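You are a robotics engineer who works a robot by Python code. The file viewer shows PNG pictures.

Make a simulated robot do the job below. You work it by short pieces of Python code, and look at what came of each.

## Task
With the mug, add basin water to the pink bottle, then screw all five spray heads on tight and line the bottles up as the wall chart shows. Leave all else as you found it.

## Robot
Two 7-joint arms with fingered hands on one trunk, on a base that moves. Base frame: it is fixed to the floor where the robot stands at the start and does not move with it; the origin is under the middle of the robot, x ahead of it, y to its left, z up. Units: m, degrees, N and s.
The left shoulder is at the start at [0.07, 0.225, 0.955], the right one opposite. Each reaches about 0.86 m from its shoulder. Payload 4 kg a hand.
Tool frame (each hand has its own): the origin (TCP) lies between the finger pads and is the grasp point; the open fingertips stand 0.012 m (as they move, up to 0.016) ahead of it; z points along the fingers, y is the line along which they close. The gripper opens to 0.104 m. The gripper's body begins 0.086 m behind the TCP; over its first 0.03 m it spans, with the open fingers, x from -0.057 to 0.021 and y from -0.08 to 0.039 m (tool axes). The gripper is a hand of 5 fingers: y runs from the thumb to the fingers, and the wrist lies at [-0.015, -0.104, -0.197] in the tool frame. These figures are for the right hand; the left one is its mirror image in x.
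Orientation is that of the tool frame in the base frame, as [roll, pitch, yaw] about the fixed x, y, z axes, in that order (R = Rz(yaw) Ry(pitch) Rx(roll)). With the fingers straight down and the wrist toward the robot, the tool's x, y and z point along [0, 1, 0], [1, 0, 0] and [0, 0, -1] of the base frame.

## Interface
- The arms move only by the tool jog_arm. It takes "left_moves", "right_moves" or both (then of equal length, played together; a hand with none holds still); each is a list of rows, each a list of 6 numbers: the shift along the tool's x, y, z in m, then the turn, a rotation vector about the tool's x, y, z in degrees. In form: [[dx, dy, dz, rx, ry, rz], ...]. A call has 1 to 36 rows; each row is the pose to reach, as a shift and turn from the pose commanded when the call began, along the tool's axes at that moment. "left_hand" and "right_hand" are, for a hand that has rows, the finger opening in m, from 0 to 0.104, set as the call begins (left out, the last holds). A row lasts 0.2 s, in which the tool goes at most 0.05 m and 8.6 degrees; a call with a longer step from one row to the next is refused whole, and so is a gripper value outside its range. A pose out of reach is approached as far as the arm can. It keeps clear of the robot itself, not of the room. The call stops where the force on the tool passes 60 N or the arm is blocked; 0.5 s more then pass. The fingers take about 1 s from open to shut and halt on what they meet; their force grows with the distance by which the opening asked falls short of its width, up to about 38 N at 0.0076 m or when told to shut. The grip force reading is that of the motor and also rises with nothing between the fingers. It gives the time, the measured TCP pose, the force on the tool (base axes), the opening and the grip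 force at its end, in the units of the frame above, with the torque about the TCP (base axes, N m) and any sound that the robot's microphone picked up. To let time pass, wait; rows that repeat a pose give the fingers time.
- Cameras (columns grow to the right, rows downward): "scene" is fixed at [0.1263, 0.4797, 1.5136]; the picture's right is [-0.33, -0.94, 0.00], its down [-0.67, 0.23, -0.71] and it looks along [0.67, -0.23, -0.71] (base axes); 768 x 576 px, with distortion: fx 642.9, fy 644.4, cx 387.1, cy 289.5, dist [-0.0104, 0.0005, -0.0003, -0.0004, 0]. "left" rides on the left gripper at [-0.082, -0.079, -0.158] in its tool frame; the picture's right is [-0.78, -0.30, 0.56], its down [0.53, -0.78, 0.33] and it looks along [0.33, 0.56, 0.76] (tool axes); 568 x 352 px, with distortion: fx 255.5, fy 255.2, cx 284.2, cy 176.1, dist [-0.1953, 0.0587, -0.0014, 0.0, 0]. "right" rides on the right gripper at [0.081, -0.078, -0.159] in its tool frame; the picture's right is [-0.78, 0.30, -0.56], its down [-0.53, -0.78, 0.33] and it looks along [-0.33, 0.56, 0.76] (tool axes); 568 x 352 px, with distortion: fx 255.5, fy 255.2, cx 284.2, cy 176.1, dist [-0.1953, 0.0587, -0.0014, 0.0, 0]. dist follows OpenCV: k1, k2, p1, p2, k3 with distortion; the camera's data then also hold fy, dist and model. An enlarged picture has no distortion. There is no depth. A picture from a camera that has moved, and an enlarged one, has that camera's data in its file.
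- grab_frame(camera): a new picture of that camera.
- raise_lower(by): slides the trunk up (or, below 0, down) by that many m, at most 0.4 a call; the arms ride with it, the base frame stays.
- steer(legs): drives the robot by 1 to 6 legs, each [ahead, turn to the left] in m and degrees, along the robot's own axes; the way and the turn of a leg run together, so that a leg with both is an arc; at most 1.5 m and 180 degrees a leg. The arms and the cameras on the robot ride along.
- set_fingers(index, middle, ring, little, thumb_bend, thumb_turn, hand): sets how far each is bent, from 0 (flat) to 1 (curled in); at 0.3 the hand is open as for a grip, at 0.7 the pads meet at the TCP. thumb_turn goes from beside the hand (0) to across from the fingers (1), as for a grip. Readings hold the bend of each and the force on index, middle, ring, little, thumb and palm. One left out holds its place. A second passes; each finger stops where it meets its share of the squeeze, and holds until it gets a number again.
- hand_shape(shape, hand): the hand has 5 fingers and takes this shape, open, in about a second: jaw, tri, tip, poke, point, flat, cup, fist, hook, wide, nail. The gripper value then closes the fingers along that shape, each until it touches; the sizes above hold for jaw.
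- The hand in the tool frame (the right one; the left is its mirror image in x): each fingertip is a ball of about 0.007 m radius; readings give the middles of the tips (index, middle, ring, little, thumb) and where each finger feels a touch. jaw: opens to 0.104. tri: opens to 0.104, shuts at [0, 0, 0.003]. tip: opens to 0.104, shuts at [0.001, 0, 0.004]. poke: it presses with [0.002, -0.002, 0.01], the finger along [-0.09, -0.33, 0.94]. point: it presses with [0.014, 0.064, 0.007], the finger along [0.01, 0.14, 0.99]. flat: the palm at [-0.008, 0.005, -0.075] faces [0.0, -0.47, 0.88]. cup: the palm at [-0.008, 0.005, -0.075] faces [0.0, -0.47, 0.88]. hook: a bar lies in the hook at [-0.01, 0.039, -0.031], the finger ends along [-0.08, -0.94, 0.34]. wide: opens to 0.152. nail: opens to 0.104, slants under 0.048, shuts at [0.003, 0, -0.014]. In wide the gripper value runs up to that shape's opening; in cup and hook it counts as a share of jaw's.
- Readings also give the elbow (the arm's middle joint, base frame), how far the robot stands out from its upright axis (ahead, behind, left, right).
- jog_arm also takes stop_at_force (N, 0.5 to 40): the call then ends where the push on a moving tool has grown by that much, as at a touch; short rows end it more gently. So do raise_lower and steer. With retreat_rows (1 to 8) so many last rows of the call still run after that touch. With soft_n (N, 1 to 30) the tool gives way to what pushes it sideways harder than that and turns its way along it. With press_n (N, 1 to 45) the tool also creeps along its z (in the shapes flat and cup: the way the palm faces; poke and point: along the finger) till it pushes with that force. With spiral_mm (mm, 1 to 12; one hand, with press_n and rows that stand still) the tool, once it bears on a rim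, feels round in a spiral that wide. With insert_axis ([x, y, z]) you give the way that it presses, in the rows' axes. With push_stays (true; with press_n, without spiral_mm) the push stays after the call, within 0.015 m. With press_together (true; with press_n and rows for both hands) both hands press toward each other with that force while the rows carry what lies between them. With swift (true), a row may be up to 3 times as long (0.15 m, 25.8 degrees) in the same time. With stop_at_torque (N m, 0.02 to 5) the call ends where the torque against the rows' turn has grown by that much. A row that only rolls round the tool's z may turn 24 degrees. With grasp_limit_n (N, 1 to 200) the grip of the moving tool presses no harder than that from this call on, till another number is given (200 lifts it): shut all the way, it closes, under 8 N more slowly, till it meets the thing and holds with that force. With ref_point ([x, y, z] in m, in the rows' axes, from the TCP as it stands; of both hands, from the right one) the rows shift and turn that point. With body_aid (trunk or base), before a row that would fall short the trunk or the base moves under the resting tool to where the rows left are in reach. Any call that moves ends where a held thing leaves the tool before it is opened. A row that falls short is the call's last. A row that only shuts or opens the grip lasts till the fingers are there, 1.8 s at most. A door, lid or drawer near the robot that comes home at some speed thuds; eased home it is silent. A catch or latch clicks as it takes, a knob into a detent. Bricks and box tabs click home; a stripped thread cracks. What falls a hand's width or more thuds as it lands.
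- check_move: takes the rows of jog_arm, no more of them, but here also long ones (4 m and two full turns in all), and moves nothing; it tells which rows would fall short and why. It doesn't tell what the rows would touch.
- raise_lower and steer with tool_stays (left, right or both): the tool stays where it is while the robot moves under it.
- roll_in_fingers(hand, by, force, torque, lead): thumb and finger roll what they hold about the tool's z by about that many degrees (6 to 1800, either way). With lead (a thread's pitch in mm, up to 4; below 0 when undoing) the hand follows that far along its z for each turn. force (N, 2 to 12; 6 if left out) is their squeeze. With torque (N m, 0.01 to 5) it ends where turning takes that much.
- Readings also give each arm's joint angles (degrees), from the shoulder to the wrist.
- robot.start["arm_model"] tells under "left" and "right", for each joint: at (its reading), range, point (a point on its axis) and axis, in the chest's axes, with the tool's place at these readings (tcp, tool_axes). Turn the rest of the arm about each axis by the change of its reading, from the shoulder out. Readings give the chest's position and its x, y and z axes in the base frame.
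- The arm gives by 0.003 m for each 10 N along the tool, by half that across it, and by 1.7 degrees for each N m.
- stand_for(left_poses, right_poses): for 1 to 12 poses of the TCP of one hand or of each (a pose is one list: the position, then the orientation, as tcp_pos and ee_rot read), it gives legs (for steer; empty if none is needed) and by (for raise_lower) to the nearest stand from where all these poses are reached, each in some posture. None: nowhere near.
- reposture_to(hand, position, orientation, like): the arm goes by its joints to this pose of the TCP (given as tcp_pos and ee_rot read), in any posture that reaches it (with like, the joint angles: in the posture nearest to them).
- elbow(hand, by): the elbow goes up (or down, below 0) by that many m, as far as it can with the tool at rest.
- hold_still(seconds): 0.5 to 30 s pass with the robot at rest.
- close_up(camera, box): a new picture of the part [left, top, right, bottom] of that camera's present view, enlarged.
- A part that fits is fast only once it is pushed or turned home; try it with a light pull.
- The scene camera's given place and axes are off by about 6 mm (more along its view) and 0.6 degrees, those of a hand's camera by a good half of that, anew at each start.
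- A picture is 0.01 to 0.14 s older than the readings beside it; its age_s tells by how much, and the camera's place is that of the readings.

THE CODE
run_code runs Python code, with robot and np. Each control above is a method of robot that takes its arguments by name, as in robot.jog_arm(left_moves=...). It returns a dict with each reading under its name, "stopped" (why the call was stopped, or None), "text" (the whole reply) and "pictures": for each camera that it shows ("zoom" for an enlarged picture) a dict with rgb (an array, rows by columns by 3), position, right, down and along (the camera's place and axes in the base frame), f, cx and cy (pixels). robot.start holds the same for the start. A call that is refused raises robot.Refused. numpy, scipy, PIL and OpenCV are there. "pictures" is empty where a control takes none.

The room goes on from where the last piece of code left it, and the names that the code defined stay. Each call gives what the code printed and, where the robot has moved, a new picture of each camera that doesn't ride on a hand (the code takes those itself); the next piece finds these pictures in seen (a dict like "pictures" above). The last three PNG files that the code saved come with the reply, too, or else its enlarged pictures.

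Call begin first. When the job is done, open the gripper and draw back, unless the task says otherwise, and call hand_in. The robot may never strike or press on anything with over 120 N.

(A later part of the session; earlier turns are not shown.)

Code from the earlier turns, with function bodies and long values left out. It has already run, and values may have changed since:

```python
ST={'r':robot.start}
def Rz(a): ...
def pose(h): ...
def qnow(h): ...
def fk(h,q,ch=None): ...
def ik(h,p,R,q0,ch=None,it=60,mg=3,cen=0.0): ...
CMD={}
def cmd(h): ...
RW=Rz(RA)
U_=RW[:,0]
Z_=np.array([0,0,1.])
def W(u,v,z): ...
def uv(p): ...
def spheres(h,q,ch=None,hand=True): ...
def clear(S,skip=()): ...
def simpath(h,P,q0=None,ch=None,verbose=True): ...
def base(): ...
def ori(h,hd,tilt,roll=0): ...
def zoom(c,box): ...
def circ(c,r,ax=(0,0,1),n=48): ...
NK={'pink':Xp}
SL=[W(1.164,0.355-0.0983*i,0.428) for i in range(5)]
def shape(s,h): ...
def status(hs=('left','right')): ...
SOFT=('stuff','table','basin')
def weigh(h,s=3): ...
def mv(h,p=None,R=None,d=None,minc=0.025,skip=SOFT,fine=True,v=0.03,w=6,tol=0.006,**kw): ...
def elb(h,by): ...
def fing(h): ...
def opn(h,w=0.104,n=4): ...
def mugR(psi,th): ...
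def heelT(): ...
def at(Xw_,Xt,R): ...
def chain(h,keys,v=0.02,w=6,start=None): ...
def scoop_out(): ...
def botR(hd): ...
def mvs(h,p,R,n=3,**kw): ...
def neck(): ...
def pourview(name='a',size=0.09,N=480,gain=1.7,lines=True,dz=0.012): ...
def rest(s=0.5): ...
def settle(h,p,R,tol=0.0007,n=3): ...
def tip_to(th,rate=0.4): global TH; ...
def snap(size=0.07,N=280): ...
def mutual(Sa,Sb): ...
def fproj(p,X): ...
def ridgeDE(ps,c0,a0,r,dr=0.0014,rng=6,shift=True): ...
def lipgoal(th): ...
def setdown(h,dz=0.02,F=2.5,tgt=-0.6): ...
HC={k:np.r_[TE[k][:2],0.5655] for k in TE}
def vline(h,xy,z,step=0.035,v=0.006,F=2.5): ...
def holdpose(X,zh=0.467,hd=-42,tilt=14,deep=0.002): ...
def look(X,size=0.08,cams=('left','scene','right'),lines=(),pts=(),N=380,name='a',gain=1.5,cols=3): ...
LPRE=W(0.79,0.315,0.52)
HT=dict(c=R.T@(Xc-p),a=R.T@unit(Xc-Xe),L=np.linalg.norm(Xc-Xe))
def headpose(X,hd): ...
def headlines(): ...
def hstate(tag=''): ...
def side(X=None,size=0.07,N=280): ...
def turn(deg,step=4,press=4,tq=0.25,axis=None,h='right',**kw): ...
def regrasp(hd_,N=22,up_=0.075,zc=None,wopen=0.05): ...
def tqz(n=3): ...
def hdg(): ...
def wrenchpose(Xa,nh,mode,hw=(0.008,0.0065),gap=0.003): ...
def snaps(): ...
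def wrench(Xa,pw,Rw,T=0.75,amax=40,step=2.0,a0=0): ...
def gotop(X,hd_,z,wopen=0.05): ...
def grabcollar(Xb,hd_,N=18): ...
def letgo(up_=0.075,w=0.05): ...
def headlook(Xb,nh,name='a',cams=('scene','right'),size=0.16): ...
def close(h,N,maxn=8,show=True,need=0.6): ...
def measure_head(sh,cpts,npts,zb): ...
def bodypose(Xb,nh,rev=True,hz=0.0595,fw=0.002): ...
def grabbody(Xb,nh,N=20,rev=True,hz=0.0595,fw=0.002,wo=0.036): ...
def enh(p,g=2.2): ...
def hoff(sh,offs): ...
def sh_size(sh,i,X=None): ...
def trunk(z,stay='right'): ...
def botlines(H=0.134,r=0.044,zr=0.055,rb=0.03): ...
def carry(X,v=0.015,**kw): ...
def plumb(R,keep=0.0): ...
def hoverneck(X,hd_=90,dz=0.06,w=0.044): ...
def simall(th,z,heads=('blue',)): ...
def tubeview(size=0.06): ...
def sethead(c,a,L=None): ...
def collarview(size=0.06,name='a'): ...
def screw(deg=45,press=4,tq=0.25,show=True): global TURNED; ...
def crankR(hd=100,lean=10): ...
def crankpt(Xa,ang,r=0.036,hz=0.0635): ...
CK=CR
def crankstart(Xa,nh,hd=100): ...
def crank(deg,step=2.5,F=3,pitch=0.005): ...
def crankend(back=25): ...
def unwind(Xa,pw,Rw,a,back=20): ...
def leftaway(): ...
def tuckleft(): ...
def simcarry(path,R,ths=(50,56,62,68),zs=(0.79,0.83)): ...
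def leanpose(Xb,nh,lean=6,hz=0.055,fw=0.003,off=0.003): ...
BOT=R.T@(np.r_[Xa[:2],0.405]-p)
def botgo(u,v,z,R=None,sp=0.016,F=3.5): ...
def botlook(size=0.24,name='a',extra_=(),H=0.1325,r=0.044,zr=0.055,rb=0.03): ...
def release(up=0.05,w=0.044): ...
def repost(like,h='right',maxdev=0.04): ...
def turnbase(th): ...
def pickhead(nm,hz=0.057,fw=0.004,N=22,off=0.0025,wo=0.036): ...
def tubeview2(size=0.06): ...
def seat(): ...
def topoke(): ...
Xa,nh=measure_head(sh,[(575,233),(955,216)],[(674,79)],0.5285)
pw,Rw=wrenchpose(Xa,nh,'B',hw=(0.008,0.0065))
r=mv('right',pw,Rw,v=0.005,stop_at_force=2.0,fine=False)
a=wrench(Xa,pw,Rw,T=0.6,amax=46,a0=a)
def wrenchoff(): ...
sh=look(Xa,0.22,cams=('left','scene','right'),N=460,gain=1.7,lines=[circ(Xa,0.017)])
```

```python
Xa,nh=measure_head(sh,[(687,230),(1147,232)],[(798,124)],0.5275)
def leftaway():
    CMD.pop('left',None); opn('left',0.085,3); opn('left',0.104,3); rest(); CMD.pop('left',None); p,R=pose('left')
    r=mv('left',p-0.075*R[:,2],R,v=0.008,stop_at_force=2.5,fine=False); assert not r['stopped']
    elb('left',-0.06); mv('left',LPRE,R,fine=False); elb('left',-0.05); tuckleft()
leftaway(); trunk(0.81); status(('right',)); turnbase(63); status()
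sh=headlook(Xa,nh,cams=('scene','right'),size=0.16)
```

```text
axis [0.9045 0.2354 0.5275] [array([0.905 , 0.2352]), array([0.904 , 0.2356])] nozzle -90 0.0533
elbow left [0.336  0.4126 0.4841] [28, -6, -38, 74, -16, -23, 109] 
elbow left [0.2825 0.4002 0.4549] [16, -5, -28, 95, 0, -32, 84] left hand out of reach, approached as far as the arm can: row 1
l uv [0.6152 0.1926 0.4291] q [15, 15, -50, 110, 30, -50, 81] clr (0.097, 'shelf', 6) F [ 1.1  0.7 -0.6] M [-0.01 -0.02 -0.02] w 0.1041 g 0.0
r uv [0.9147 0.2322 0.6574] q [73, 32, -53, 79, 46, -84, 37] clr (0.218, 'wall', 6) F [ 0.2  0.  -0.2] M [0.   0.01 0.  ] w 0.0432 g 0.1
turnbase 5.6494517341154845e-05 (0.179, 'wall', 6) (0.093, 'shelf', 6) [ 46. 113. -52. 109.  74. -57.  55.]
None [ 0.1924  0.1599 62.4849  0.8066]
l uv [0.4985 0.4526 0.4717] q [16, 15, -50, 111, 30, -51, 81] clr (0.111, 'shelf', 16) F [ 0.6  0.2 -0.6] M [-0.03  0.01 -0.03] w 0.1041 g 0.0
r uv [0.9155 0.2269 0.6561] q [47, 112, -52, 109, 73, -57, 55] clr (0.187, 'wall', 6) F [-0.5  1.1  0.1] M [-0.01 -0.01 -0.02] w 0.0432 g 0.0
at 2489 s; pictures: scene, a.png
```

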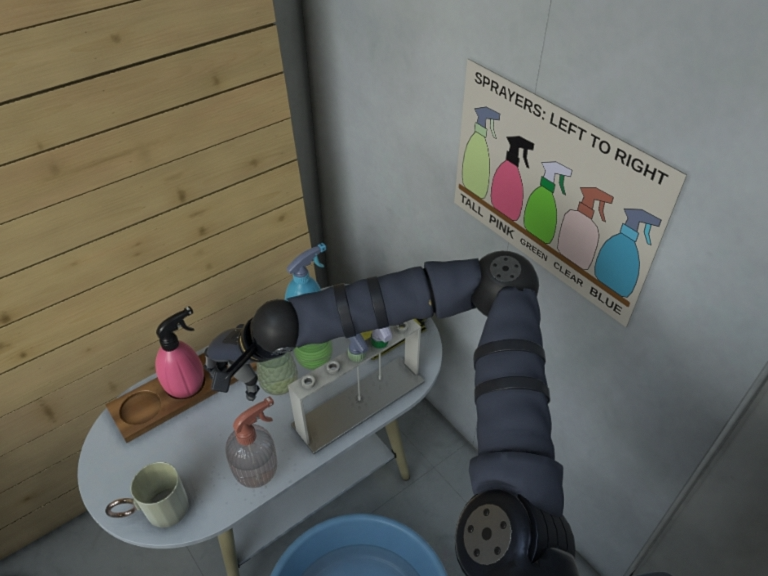

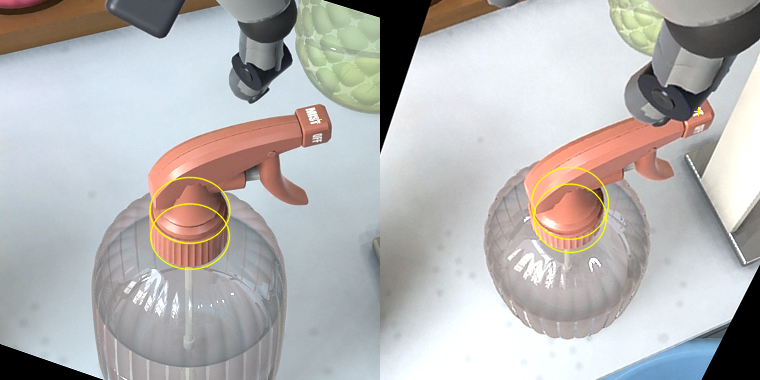

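```python
Xa,nh=measure_head(sh,[(189,235),(567,217)],[(313,115)],0.5275)
pg,Rg=leanpose(Xa,nh,lean=5,hz=0.056,fw=0.003,off=0.001)
path=[pg,W(1.0,0.218,0.59),W(1.055,0.205,0.645),W(1.115,0.168,0.645),W(1.163,0.12,0.645),W(1.163,0.06,0.645),W(1.163,0.06,0.595)]
P=chain('right',[(x,Rg) for x in path]); Q,me,w=simpath('right',P); print(Q[::3].round()); assert me<0.002
def grabfinished(Xa,nh,pg,Rg,N=28,lift_=0.008,wo=0.038):
    global BOT
    mv('right',pg+[0,0,0.04],Rg,grip=wo)
    r=mv('right',pg,Rg,v=0.005,stop_at_force=2.5,fine=False); assert not r['stopped']
    settle('right',pg,Rg,tol=0.001,n=2); close('right',N); rest(); CMD.pop('right',None)
    p,R=pose('right'); HT['c']=R.T@(Xa-p); HT['a']=R.T@Z_; HT['n']=R.T@(RW@Rz(nh)[:,0]); BOT=R.T@(np.r_[Xa[:2],0.405]-p)
    mv('right',d=[0,0,lift_],v=0.003,fine=False,tol=0.01); f=weigh('right',1); print(uv(f),uv(ST['r']['right_moment'])); fing('right')
grabfinished(Xa,nh,pg,Rg)
kw=dict(H=0.1225,r=0.044,zr=0.085,rb=0.035); sh=botlook(**kw)
```

```text
axis [0.905  0.236  0.5275] [array([0.905 , 0.2355]), array([0.905 , 0.2365])] nozzle -89 0.0543
sim right err 0.0002 clear (-0.0, 'stuff', 16, 4) margin 30 q [ 45.  82. -36.  37.  60. -53.  17.]
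[[ 45. 111. -52. 111.  69. -59.  61.]
 [ 40. 102. -52. 114.  51. -74.  83.]
 [ 39.  99. -51. 109.  49. -76.  82.]
 [ 40.  97. -50.  99.  50. -72.  74.]
 [ 40.  95. -48.  92.  51. -70.  68.]
 [ 44.  92. -43.  84.  52. -73.  57.]
 [ 46.  89. -41.  77.  51. -73.  50.]
 [ 49.  85. -38.  64.  50. -70.  39.]
 [ 53.  82. -37.  54.  48. -67.  31.]
 [ 62.  76. -35.  38.  44. -64.  18.]
 [ 57.  81. -34.  38.  51. -61.  14.]
 [ 50.  83. -35.  37.  57. -56.  15.]]
r w 0.0046 g 28.5 ff [16.9, 8.2, 1.3, 0.1, 26.4, 0.1] bend [0.66, 0.7, 0.71, 0.71, 0.65, 1.0] touch [[0.006, 0.0079, 0.0041], [-0.0113, 0.0026, 0.0032], [-0.0259, -0.0004, -0.0015], None, [0.001, -0.0081, 0.0034]] F [ 0.2  1.2 -0.6]
[-0.073   0.0342 -4.76  ] [0.0221 0.0033 0.    ]
r w 0.0041 g 27.9 ff [13.2, 10.0, 3.4, 0.0, 26.6, 0.0] bend [0.68, 0.69, 0.7, 0.71, 0.65, 1.0] touch [[0.0064, 0.0058, 0.0025], [-0.0094, 0.0028, 0.0042], [-0.0259, 0.0016, 0.0008], None, [-0.0001, -0.0091, 0.0025]] F [ 0.3  0.2 -4.1]
at 2510 s; pictures: scene, a.png
```

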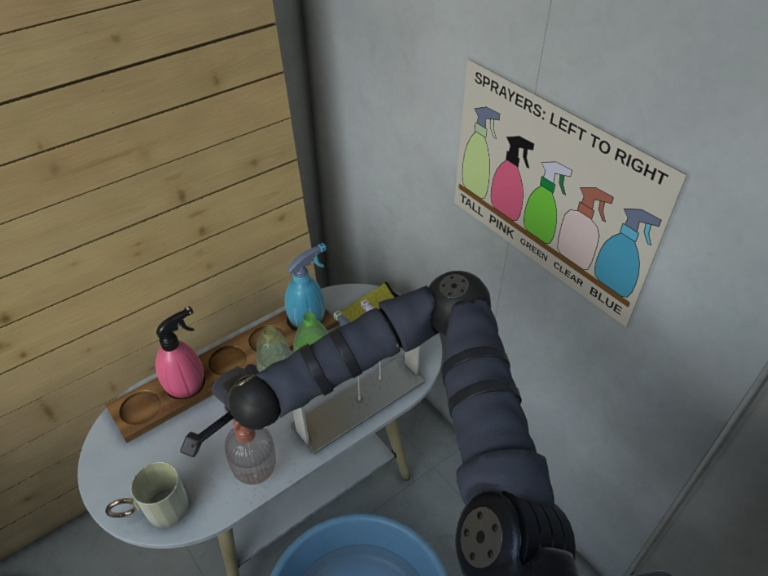

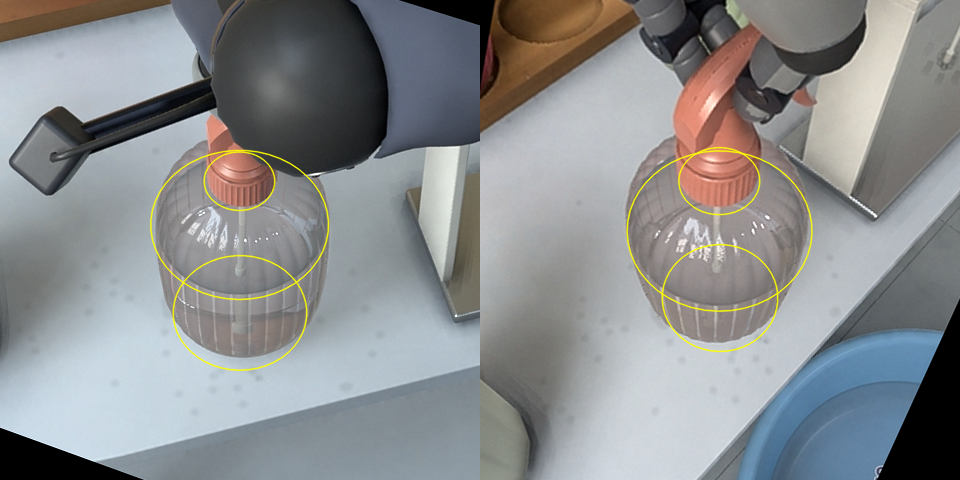

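```python
Rc=Rz(2)@cmd('right')[1]
botgo(1.0,0.218,0.416,Rc); botgo(1.05,0.207,0.467); botgo(1.112,0.168,0.467); botgo(1.159,0.125,0.467); botgo(1.16,0.064,0.467); botgo(1.159,0.062,0.437,sp=0.01); rest(); status(('right',)); fing('right')
sh=botlook(0.2,extra_=[circ(SL[3],0.04)],**kw)
```

```text
at [0.9987 0.2192 0.4185] F [ 0.8 -0.2 -5.1] w 0.0045 [14.2, 9.5, 3.5, 0.0, 26.5]
at [1.0524 0.207  0.4669] F [-0.3 -0.9 -5. ] w 0.0044 [15.7, 7.9, 1.9, 0.0, 25.3]
at [1.1126 0.1682 0.4687] F [ 0.2  0.3 -5.3] w 0.0045 [14.2, 8.8, 1.3, 0.0, 24.5]
at [1.1594 0.1232 0.4666] F [ 0.1  0.3 -4.6] w 0.0043 [14.5, 8.5, 2.0, 0.1, 24.8]
at [1.1619 0.0617 0.4679] F [-0.5 -0.4 -5.3] w 0.0048 [14.5, 8.9, 1.6, 0.0, 25.0]
at [1.1603 0.0618 0.4362] F [ 0.2  0.3 -5.5] w 0.0048 [14.3, 8.9, 1.5, 0.1, 24.9]
r uv [1.162  0.059  0.6145] q [44, 83, -31, 38, 59, -55, 14] clr (0.1, 'wood', 16) F [ 0.2 -0.4 -4.9] M [-0.01  0.    0.02] w 0.0048 g 28.4
r w 0.0048 g 28.4 ff [14.5, 8.8, 1.6, 0.0, 24.8, 0.0] bend [0.69, 0.7, 0.7, 0.71, 0.65, 1.0] touch [[0.004, 0.0054, 0.0029], [-0.0114, 0.0041, 0.0029], [-0.0277, 0.0018, -0.0011], None, [-0.0017, -0.0084, 0.0034]] F [ 0.2 -0.4 -4.9]
at 2534 s; pictures: scene, a.png
```

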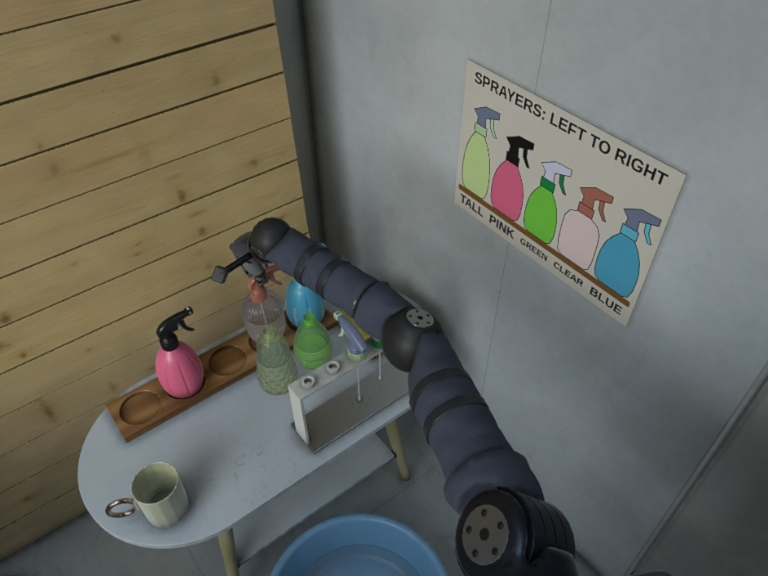

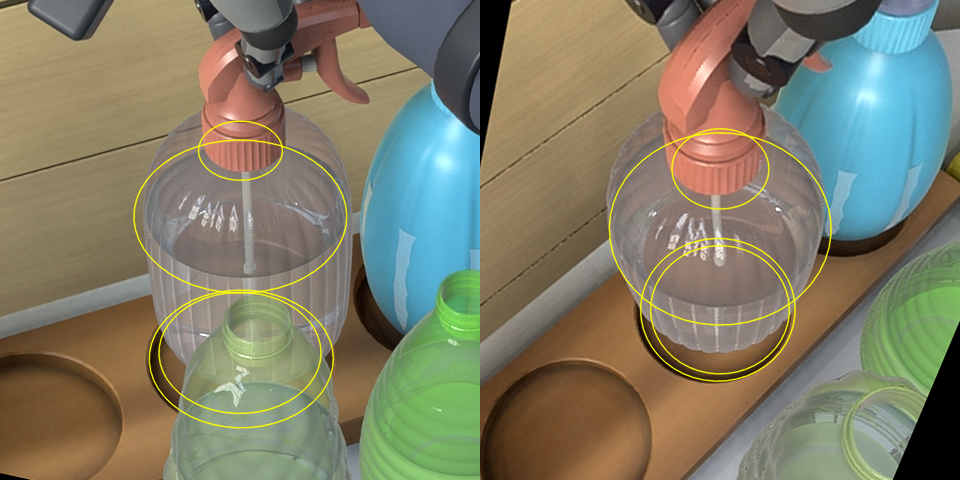

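```python
CMD.pop('right',None); mv('right',d=W(-0.0005,0.0015,-0.004),v=0.003,fine=False,stop_at_force=2.5,tol=0.01)
f=setdown('right',0.026,F=3.0); p,R=pose('right'); print(uv(p+R@BOT)); fing('right')
sh=botlook(0.2,extra_=[circ(SL[3],0.04)],**kw)
```

```text
>> stopped in row 15 (right hand): the force on the tool changed by as much as was asked; the commanded pose now lies on the row's line, as far along as the tool got
stopped: stopped in row 15 (right hand): the force on the tool changed by as mu
  z 0.5934 F [ 0.21 -0.54 -2.85]
  z 0.5934 F [ 0.2   0.05 -1.38]
  z 0.5932 F [ 0.36 -0.34  0.44]
[1.1597 0.0638 0.4151]
r w 0.0042 g 27.9 ff [15.1, 9.1, 1.7, 0.0, 25.0, 0.1] bend [0.69, 0.69, 0.7, 0.71, 0.65, 1.0] touch [[0.0042, 0.0063, 0.0031], [-0.011, 0.0041, 0.0037], [-0.0285, 0.0019, -0.0009], None, [-0.002, -0.0086, 0.0026]] F [ 0.6 -1.6  0.3]
at 2547 s; pictures: scene, a.png
```

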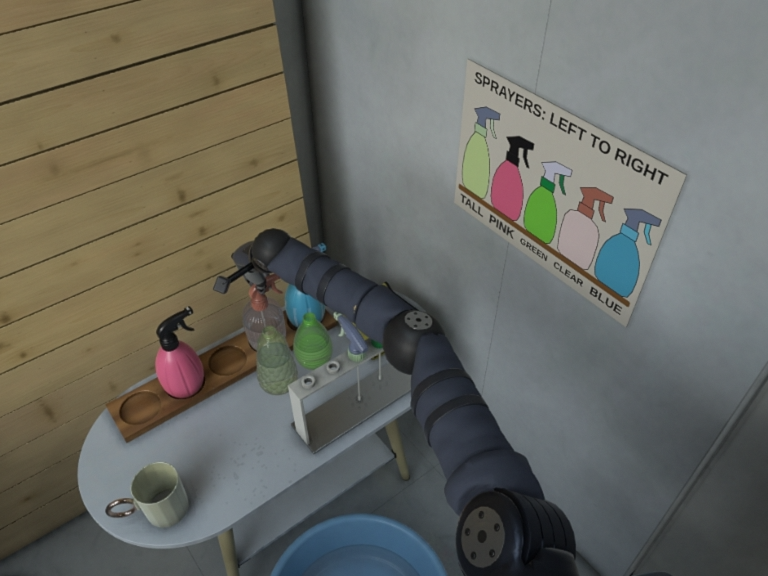

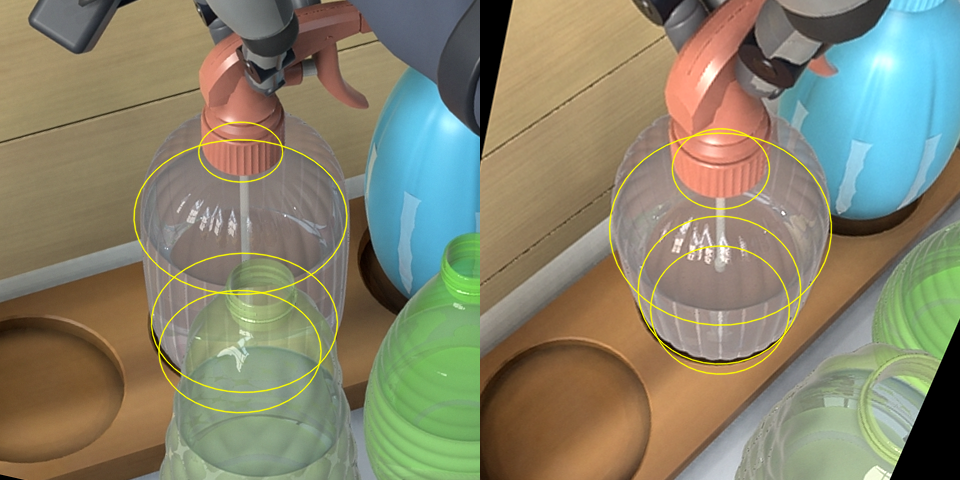

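```python
release(0.05)
X=NK['tall']; R=ori('right',90,90)
mv('right',W(1.07,0.09,0.68),R,fine=False); shape('tri','right'); opn('right',0.044,3); hoverneck(X); status(('right',))
sh=look(X,0.08,cams=('scene','right'),N=450,lines=[circ(X,0.0128)],name='b')
sh2=look(X-[0,0,0.06],0.28,cams=('scene','right'),N=450,lines=[circ(X,0.0128),circ(np.r_[X[:2],0.44],0.037)])
```

```text
r uv [1.0584 0.0947 0.6383] q [38, 108, -54, 75, 83, -50, 43] clr (0.197, 'wood', 16) F [ 0.3 -0.5  0.8] M [-0.02 -0.02  0.04] w 0.0433 g 0.1
at 2566 s; pictures: scene, b.png, a.png
```

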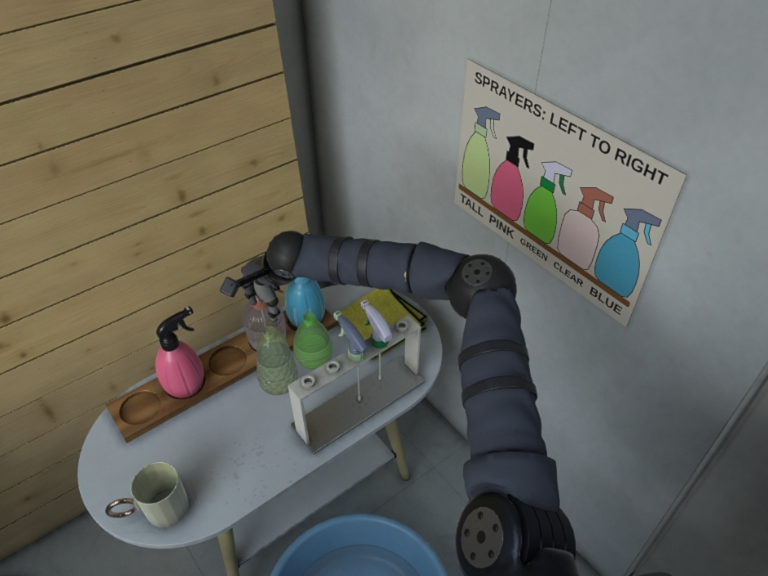

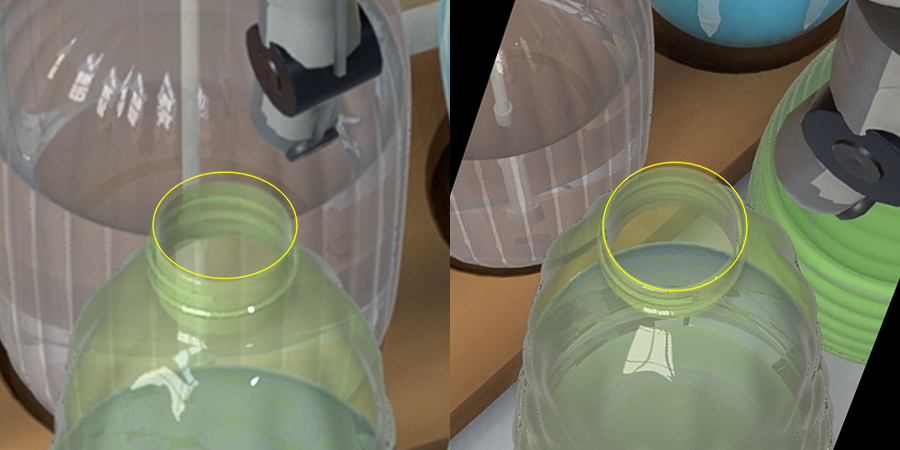

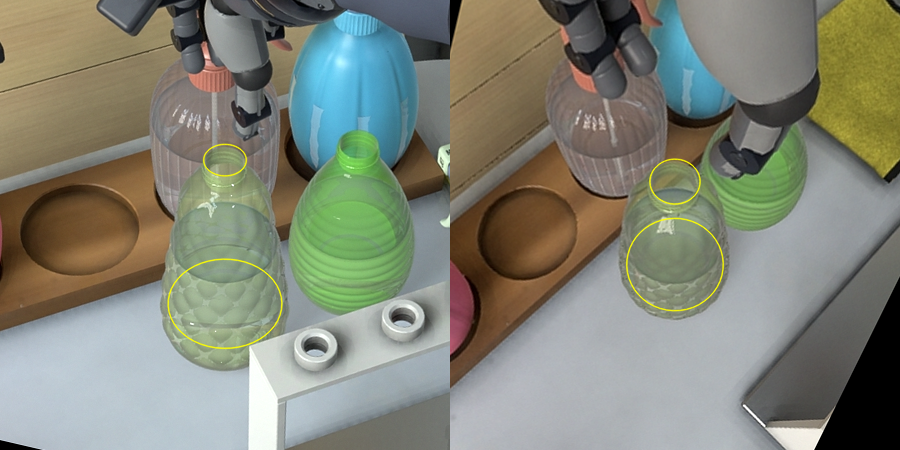

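```python
X=W(1.0565,0.0958,0.5775); NK['tall']=X; R=cmd('right')[1]
def grabneck(X,N=18,dz=-0.003):
    R=cmd('right')[1]
    r=mv('right',np.r_[X[:2],X[2]+0.004],R,v=0.006,stop_at_force=2.0,fine=False); assert not r['stopped']
    settle('right',np.r_[X[:2],X[2]+dz],R,tol=0.001,n=2); status(('right',))
    close('right',N); rest(); p,R1=pose('right'); print(uv(p), uv(weigh('right',1)))
    mv('right',np.r_[X[:2],X[2]+dz+0.007],R,v=0.002,fine=False,tol=0.01); f=weigh('right',1.5); print('F',uv(f),'M',uv(ST['r']['right_moment']),'p',uv(pose('right')[0])); fing('right')
grabneck(X)
sh=look(X-[0,0,0.07],0.24,cams=('scene','right'),N=450,lines=[circ(X,0.0128)])
```

```text
r uv [1.0585 0.0965 0.5731] q [36, 105, -61, 75, 80, -42, 50] clr (0.198, 'wood', 16) F [-0.2  0.5  0.2] M [-0.01 -0.03  0.  ] w 0.0433 g 0.1
r w 0.0171 g 18.1 ff [8.7, 8.4, 0.0, 0.0, 16.7, 0.1] bend [0.64, 0.65, 1.0, 1.0, 0.62, 1.0] touch [[0.0066, 0.0112, 0.0041], [-0.0072, 0.0096, 0.0039], None, None, [0.0009, -0.0129, 0.0033]] F [ 0.  -0.2 -0.7]
[1.0589 0.0965 0.5728] [-0.0321  0.4836  0.14  ]
F [-0.0133  0.0884 -4.32  ] M [ 0.0128 -0.0252 -0.05  ] p [1.0591 0.0941 0.5804]
r w 0.0165 g 18.0 ff [8.1, 8.8, 0.1, 0.0, 16.1, 0.1] bend [0.64, 0.64, 1.0, 1.0, 0.62, 1.0] touch [[0.0057, 0.0108, 0.0043], [-0.007, 0.0117, 0.0047], None, None, [0.0003, -0.0121, 0.003]] F [-0.2  1.1 -4. ]
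at 2583 s; pictures: scene, a.png
```

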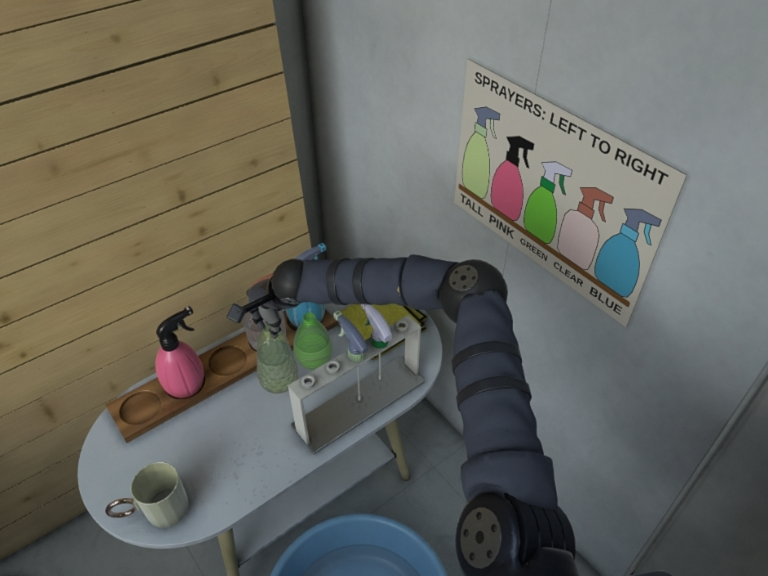

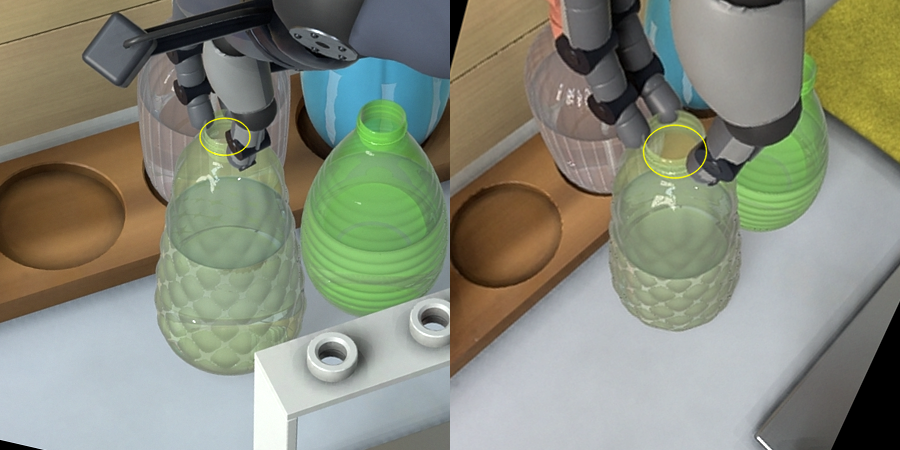

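```python
z=0.5815; R=cmd('right')[1]
keys=[(W(1.045,0.15,z),R),(W(1.01,0.215,z),R),(W(0.905,0.234,z),R)]
Q,me,w=simpath('right',chain('right',keys,v=0.012)); assert me<0.002
for k in keys:
    r=mv('right',*k,v=0.012,fine=False,stop_at_force=4); fing('right'); assert not r['stopped']
rest(); status(('right',))
f=setdown('right',0.014,F=3.0); fing('right')
XW=W(0.904,0.234,0.5775)
sh=look(XW-[0,0,0.07],0.24,cams=('scene','right'),N=450,lines=[circ(XW,0.0128)])
```

```text
sim right err 0.0002 clear (-0.004, 'stuff', 16, 2) margin 32 q [ 36. 105. -51. 112.  57. -66.  88.]
r w 0.0164 g 18.4 ff [9.4, 9.9, 0.0, 0.0, 16.1, 0.1] bend [0.64, 0.65, 1.0, 1.0, 0.62, 1.0] touch [[0.0059, 0.0111, 0.0041], [-0.0062, 0.01, 0.0044], None, None, [0.0011, -0.0132, 0.0033]] F [ 0.2  0.5 -4.1]
r w 0.0156 g 17.8 ff [8.5, 9.1, 0.0, 0.0, 16.4, 0.0] bend [0.65, 0.65, 1.0, 1.0, 0.62, 1.0] touch [[0.007, 0.0102, 0.0039], [-0.0058, 0.01, 0.0033], None, None, [0.001, -0.014, 0.0035]] F [ 0.  -0.9 -4.4]
r w 0.0156 g 18.2 ff [8.4, 10.3, 0.1, 0.0, 16.5, 0.1] bend [0.64, 0.65, 1.0, 1.0, 0.62, 1.0] touch [[0.0064, 0.0109, 0.0046], [-0.0065, 0.0099, 0.0037], None, None, [0.0018, -0.0137, 0.003]] F [-0.   0.2 -3.9]
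r uv [0.9078 0.2332 0.581 ] q [35, 105, -51, 112, 57, -66, 87] clr (0.218, 'wall', 6) F [-0.5 -0.2 -3.8] M [-0.03 -0.   -0.03] w 0.0156 g 18.1
>> stopped in row 6 (right hand): the force on the tool changed by as much as was asked; the commanded pose now lies on the row's line, as far along as the tool got
stopped: stopped in row 6 (right hand): the force on the tool changed by as muc
  z 0.5756 F [-0.34  0.28 -2.68]
  z 0.5753 F [-0.43  0.65 -0.13]
r w 0.0156 g 18.2 ff [7.5, 8.2, 0.0, 0.1, 16.0, 0.1] bend [0.64, 0.65, 1.0, 1.0, 0.62, 1.0] touch [[0.0067, 0.0113, 0.0034], [-0.0071, 0.0098, 0.0039], None, None, [0.0003, -0.0122, 0.0029]] F [-0.3  0.3  0.2]
at 2603 s; pictures: scene, a.png
```

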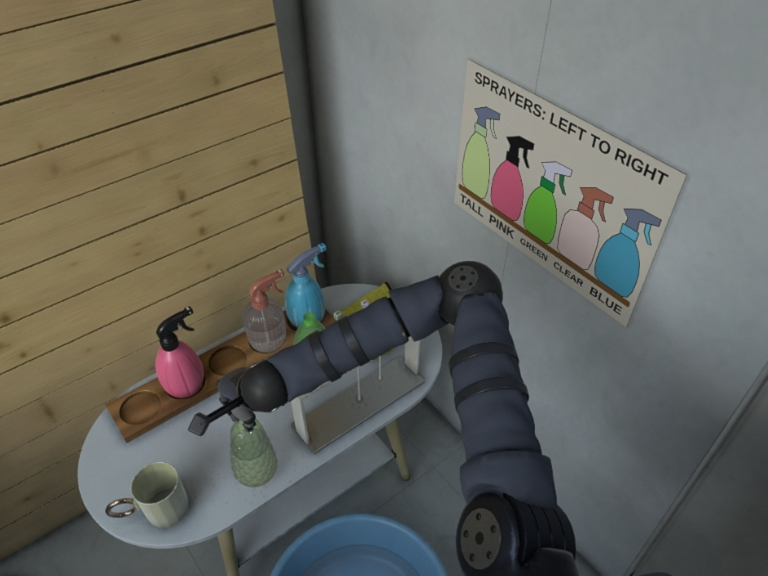

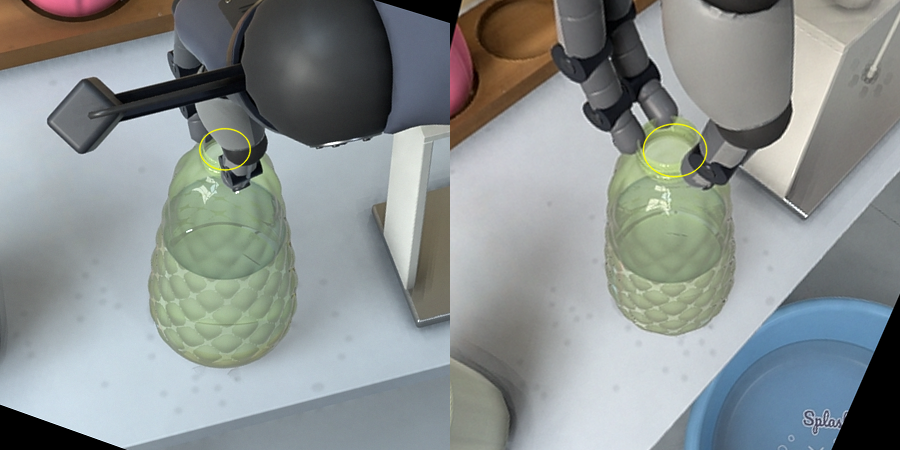

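```python
CMD.pop('right',None); opn('right',0.030,3); opn('right',0.044,3); rest(); CMD.pop('right',None)
r=mv('right',d=[0,0,0.06],v=0.008,stop_at_force=3,fine=False); assert not r['stopped']
mv('right',d=[0,0,0.085],fine=False); shape('jaw','right'); opn('right',0.04,3); rest(); status(('right',))
p,R=pose('right'); q0=qnow('right')
for like in ([75,100,-65,105,62,-92,65],[85,100,-75,105,62,-92,65]):
    q1,e=ik('right',p,R,like); print(q1.round(),e,max(np.linalg.norm(fk('right',q0+(q1-q0)*s)[0]-p) for s in np.linspace(0,1,9)))
```

```text
r uv [0.9074 0.2339 0.721 ] q [40, 107, -31, 108, 70, -83, 72] clr (0.21, 'wall', 6) F [ 0.4 -0.1  0. ] M [-0.    0.02 -0.04] w 0.04 g 0.1
[ 79.  98. -60. 108.  62. -95.  67.] 5.879207855699897e-05 0.009791470975044621
[ 89.  98. -69. 108.  61. -96.  66.] 8.947328868107328e-05 0.013729251836318434
at 2618 s; pictures: scene
```

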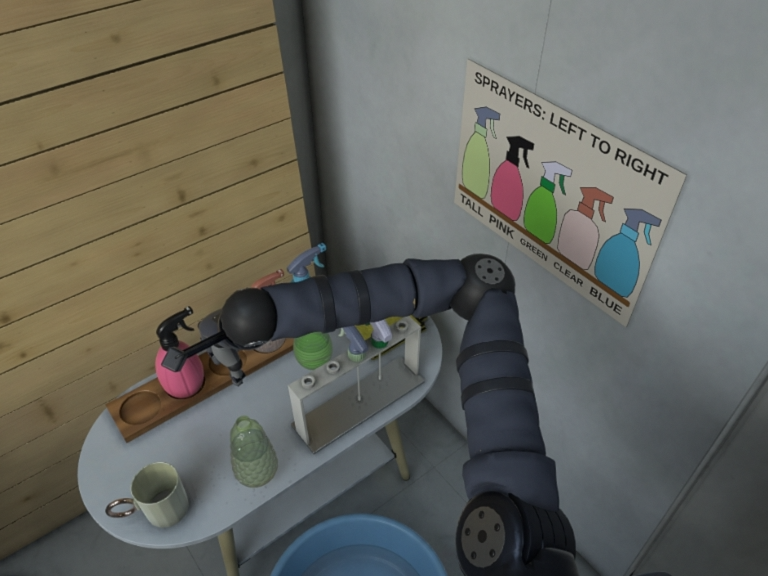

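```python
repost([85,100,-75,105,62,-92,65]); turnbase(23.5); trunk(0.772); status()
XP=W(0.9055,0.2355,0.5775); pb,Rb=holdpose(XP,zh=0.463)
mvs('left',LPRE,Rb,3,grip=0.104); mv('left',pb-0.075*Rb[:,2],Rb); status(); print(base())
sh2=look(XP-[0,0,0.08],0.28,cams=('left','scene','right'),N=400,lines=[circ(XP,0.0128),circ(np.r_[XP[:2],0.46],0.04)],name='b')
sh=look(XP,0.06,N=400,lines=[circ(XP,0.0128)])
```

```text
repost to [ 89.  98. -69. 108.  61. -96.  66.] dev 0.014 (0.204, 'wall', 6)
None
r uv [0.9079 0.2341 0.7213] q [78, 98, -59, 108, 62, -95, 67] clr (0.218, 'wall', 6) F [ 0.7 -0.2  0.1] M [-0.02  0.01 -0.03] w 0.04 g 0.0
turnbase 2.732750277430257e-05 (0.218, 'wall', 6) (0.095, 'shelf', 6) [ 87.  30. -65.  77.  48. -95.  59.]
None [ 0.1915  0.1609 23.4689  0.8075]
l uv [0.6145 0.1943 0.4387] q [15, 15, -50, 111, 30, -51, 81] clr (0.097, 'shelf', 6) F [0.1 0.2 0.9] M [ 0.02 -0.02 -0.01] w 0.1041 g 0.1
r uv [0.9067 0.2335 0.7214] q [91, 29, -64, 74, 49, -98, 57] clr (0.245, 'wall', 6) F [ 0.6 -0.1  1.3] M [ 0.02  0.02 -0.01] w 0.04 g 0.0
l uv [0.8531 0.2826 0.4798] q [30, -4, -43, 73, -23, -24, 122] clr (0.165, 'shelf', 6) F [-0.3  0.6  0.6] M [ 0.02 -0.01  0.01] w 0.1041 g 0.1
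r uv [0.9073 0.2343 0.7209] q [91, 29, -64, 74, 49, -98, 57] clr (0.246, 'wall', 6) F [-0.7  0.1 -0.8] M [-0.01 -0.01 -0.03] w 0.04 g 0.2
[ 0.193   0.1599 23.4975  0.7716]
at 2644 s; pictures: scene, b.png, a.png
```

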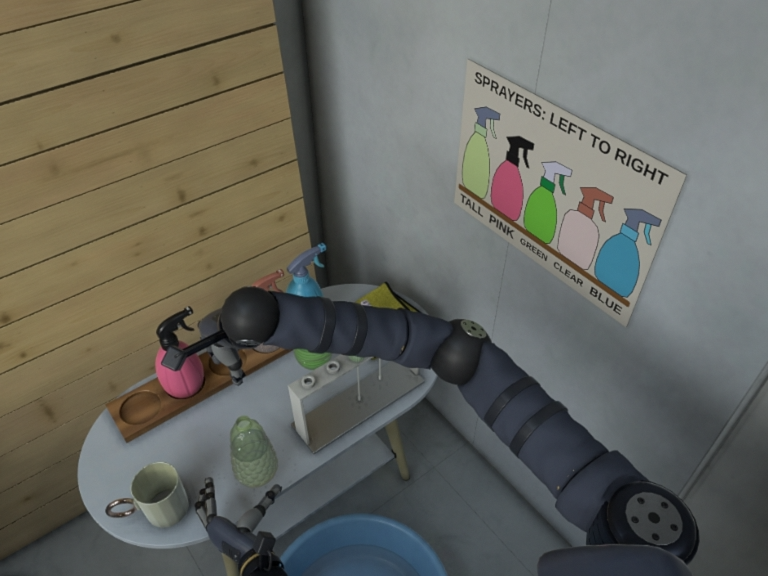

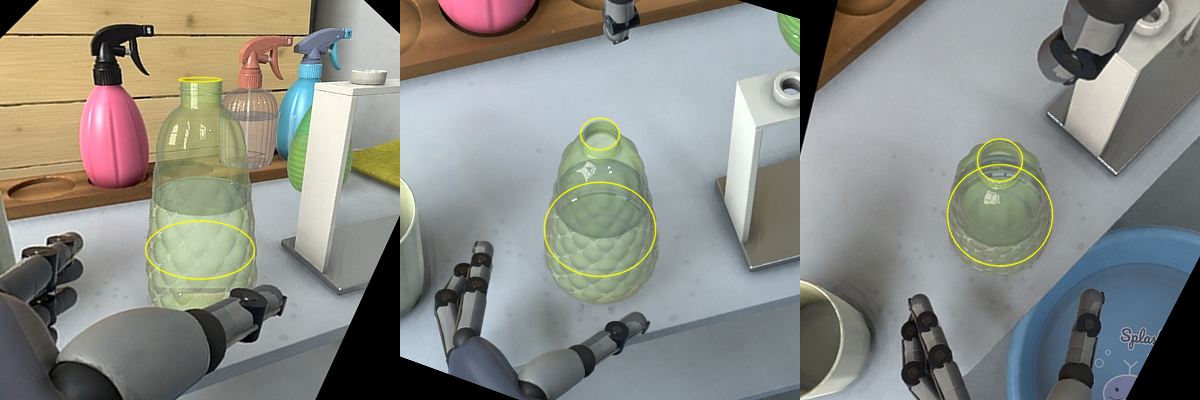

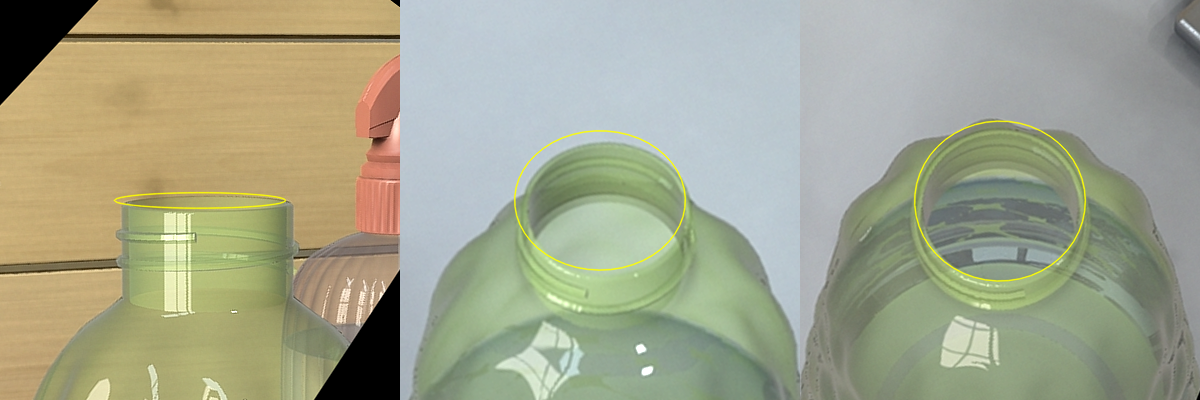

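```python
nk=sh.tri((207,201),(606,211),(1002,203))
XP=W(0.9042,0.2345,0.577); pb,Rb=holdpose(XP,zh=0.463,deep=0.004); pb=pb-0.001*Rb[:,1]
r=mv('left',pb,Rb,v=0.006,stop_at_force=2.0,fine=False); assert not r['stopped']
settle('left',pb,Rb,tol=0.001,n=2); status(('left',))
close('left',24); rest(); status(('left',))
Xb=np.r_[HC['tall'][:2],0.567]; p,R=bodypose(Xb,0)
P=chain('right',[(p+[0,0,0.06],R),(p,R),(np.r_[p[:2],0.797],R),(np.r_[XP[:2],0.797],Rz(10)@R),(np.r_[XP[:2],0.62],Rz(10)@R)]); Q,me,w=simpath('right',P); print(min(clear(spheres('right',q),SOFT) for q in Q)); print(Q[::4].round())
```

```text
tri uv [0.9043 0.2351 0.5771] err mm [0.4 0.7 0.8]
l uv [0.9055 0.2323 0.4629] q [48, -10, -67, 47, -44, -24, 170] clr (0.174, 'shelf', 6) F [0.2 0.8 1. ] M [-0.01  0.    0.02] w 0.1041 g 0.1
l w 0.0689 g 24.7 ff [12.3, 7.8, 2.8, 0.4, 22.9, 0.0] bend [0.45, 0.43, 0.42, 0.47, 0.44, 0.99] touch [[-0.0046, 0.0353, 0.0034], [0.0119, 0.0369, 0.0029], [0.027, 0.0404, 0.0015], [0.0403, 0.0351, -0.0104], [0.0005, -0.0389, -0.0018]] F [ 1.1 -1.2  0.6]
l uv [0.9054 0.2321 0.4631] q [47, -10, -67, 47, -45, -25, 170] clr (0.175, 'shelf', 6) F [ 1.2 -1.4  0.8] M [ 0.03 -0.07 -0.01] w 0.0689 g 23.7
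sim right err 0.0002 clear (0.037, 'stuff', 16, 63) margin 9 q [ 79.  31. -54.  56.  92. -83. -59.]
(0.075, 'wall', 6)
[[  90.   30.  -63.   75.   50.  -97.   54.]
 [  87.   40.  -60.   82.   57.  -90.   38.]
 [  83.   50.  -56.   84.   70.  -81.   11.]
 [  80.   57.  -51.   78.   87.  -81.  -23.]
 [  80.   58.  -49.   67.   97.  -88.  -51.]
 [  79.   58.  -49.   62.  100.  -93.  -65.]
 [  74.   59.  -49.   64.  101.  -88.  -66.]
 [  82.   57.  -49.   60.   99.  -95.  -64.]
 [  93.   52.  -49.   52.   96. -103.  -63.]
 [  99.   49.  -50.   47.   94. -106.  -63.]
 [  98.   44.  -51.   49.   95. -104.  -60.]
 [  98.   36.  -52.   47.   94. -101.  -58.]
 [ 100.   27.  -53.   40.   93.  -98.  -59.]
 [ 100.   23.  -54.   36.   92.  -97.  -60.]
 [  91.   27.  -53.   47.   92.  -92.  -58.]
 [  83.   31.  -54.   54.   92.  -86.  -58.]]
at 2659 s; pictures: scene
```

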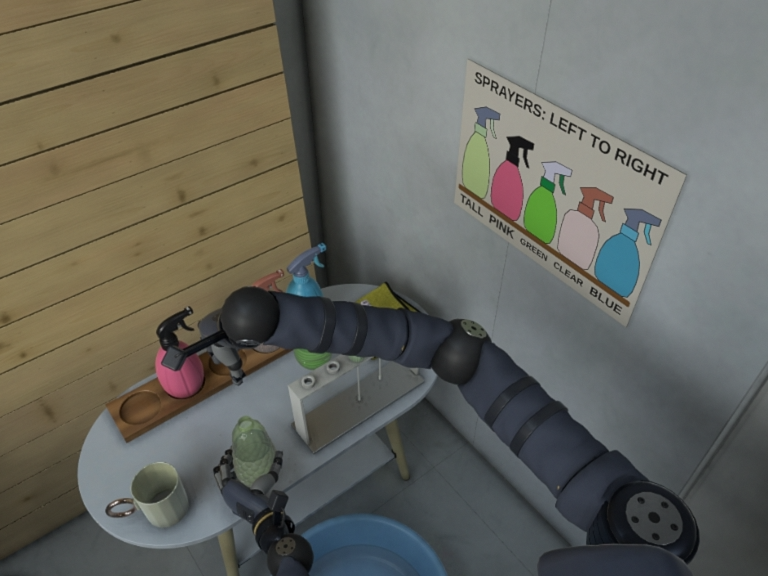

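```python
mvs('right',p+[0,0,0.06],R,3,grip=0.038); settle('right',p+[0,0,0.06],R); status(('right',)); fing('left')
z_=zoom('scene',[445,60,700,330]); from PIL import Image; Image.fromarray(z_['rgb']).save('c.png')
sh=headlook(Xb,0,cams=('scene','right'))
```

```text
r uv [ 0.9153 -0.0083  0.6877] q [82, 56, -48, 59, 99, -95, -65] clr (0.091, 'wall', 6) F [ 0.6  0.2 -0.1] M [0.   0.   0.01] w 0.0386 g 0.0
l w 0.0688 g 24.2 ff [12.1, 7.9, 2.8, 1.8, 23.7, 0.1] bend [0.45, 0.43, 0.42, 0.47, 0.44, 0.99] touch [[-0.0052, 0.0347, 0.0028], [0.0111, 0.037, 0.0034], [0.0279, 0.0399, 0.0022], [0.0413, 0.0352, -0.0124], [0.0001, -0.0383, -0.0018]] F [0.9 0.  0.4]
at 2673 s; pictures: scene, c.png, a.png
```

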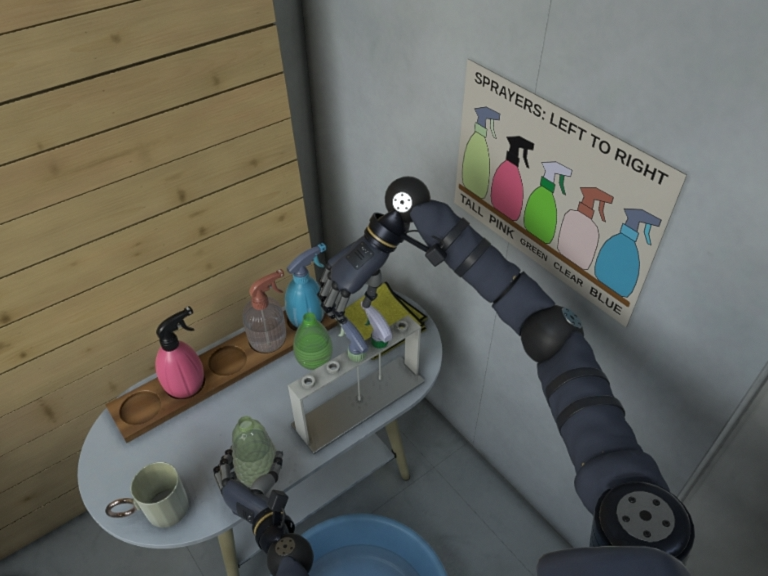

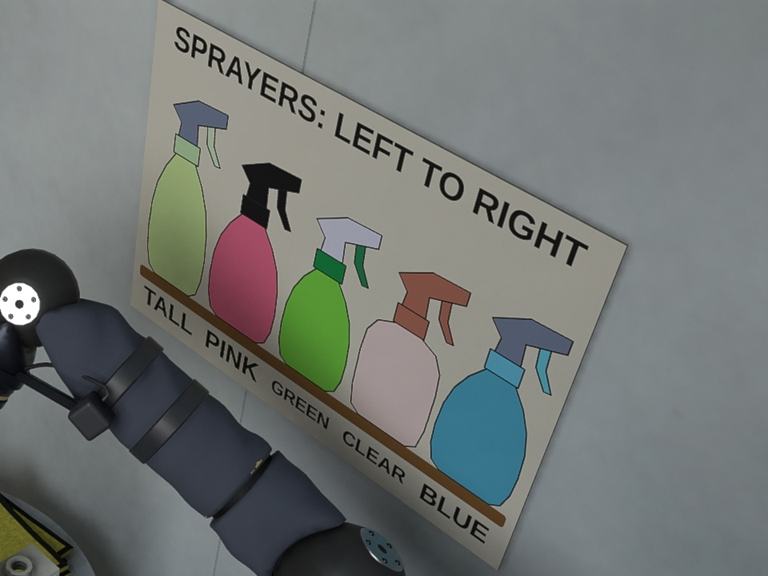

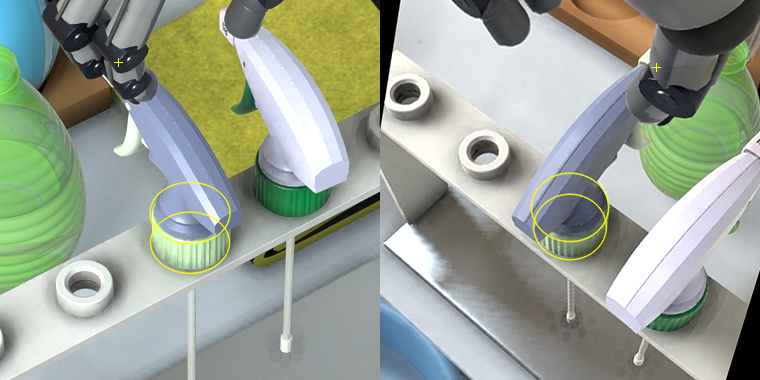

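```python
Xb=pickhead('tall',hz=0.056,fw=0.004,off=0.001,wo=0.038)
p,R=pose('right'); ok=vline('right',p,p[2]+0.02); print(ok); fing('right'); HT['L']=0.146
s1,s2=tubeview2()
```

```text
r w 0.0386 g 0.1 ff [0.0, 0.0, 0.1, 0.0, 0.0, 0.1] bend [0.56, 0.55, 0.55, 0.55, 0.55, 1.0] touch None F [-0.6  0.6 -0.9]
r w 0.0091 g 22.3 ff [12.8, 5.8, 2.9, 0.1, 21.5, 0.1] bend [0.65, 0.68, 0.7, 0.7, 0.64, 1.0] touch [[0.0076, 0.0088, 0.0039], [-0.0112, 0.0052, 0.0031], [-0.0258, 0.0031, 0.0], None, [0.0014, -0.009, 0.0026]] F [ 0.5  0.8 -0.4]
[ 0.9158 -0.0082  0.6237] [-0.1262 -0.0326 -0.06  ]
True
r w 0.0099 g 22.3 ff [12.5, 6.7, 3.1, 0.1, 22.1, 0.1] bend [0.67, 0.68, 0.7, 0.7, 0.64, 1.0] touch [[0.0072, 0.0079, 0.0035], [-0.0089, 0.0053, 0.0032], [-0.0263, 0.0024, 0.0], None, [0.0014, -0.0086, 0.0015]] F [-0.4 -1.3 -0.9]
collar [ 0.9118 -0.0082  0.5847] tube end [ 0.912  -0.0082  0.4387]
at 2691 s; pictures: scene, a.png, b.png
```

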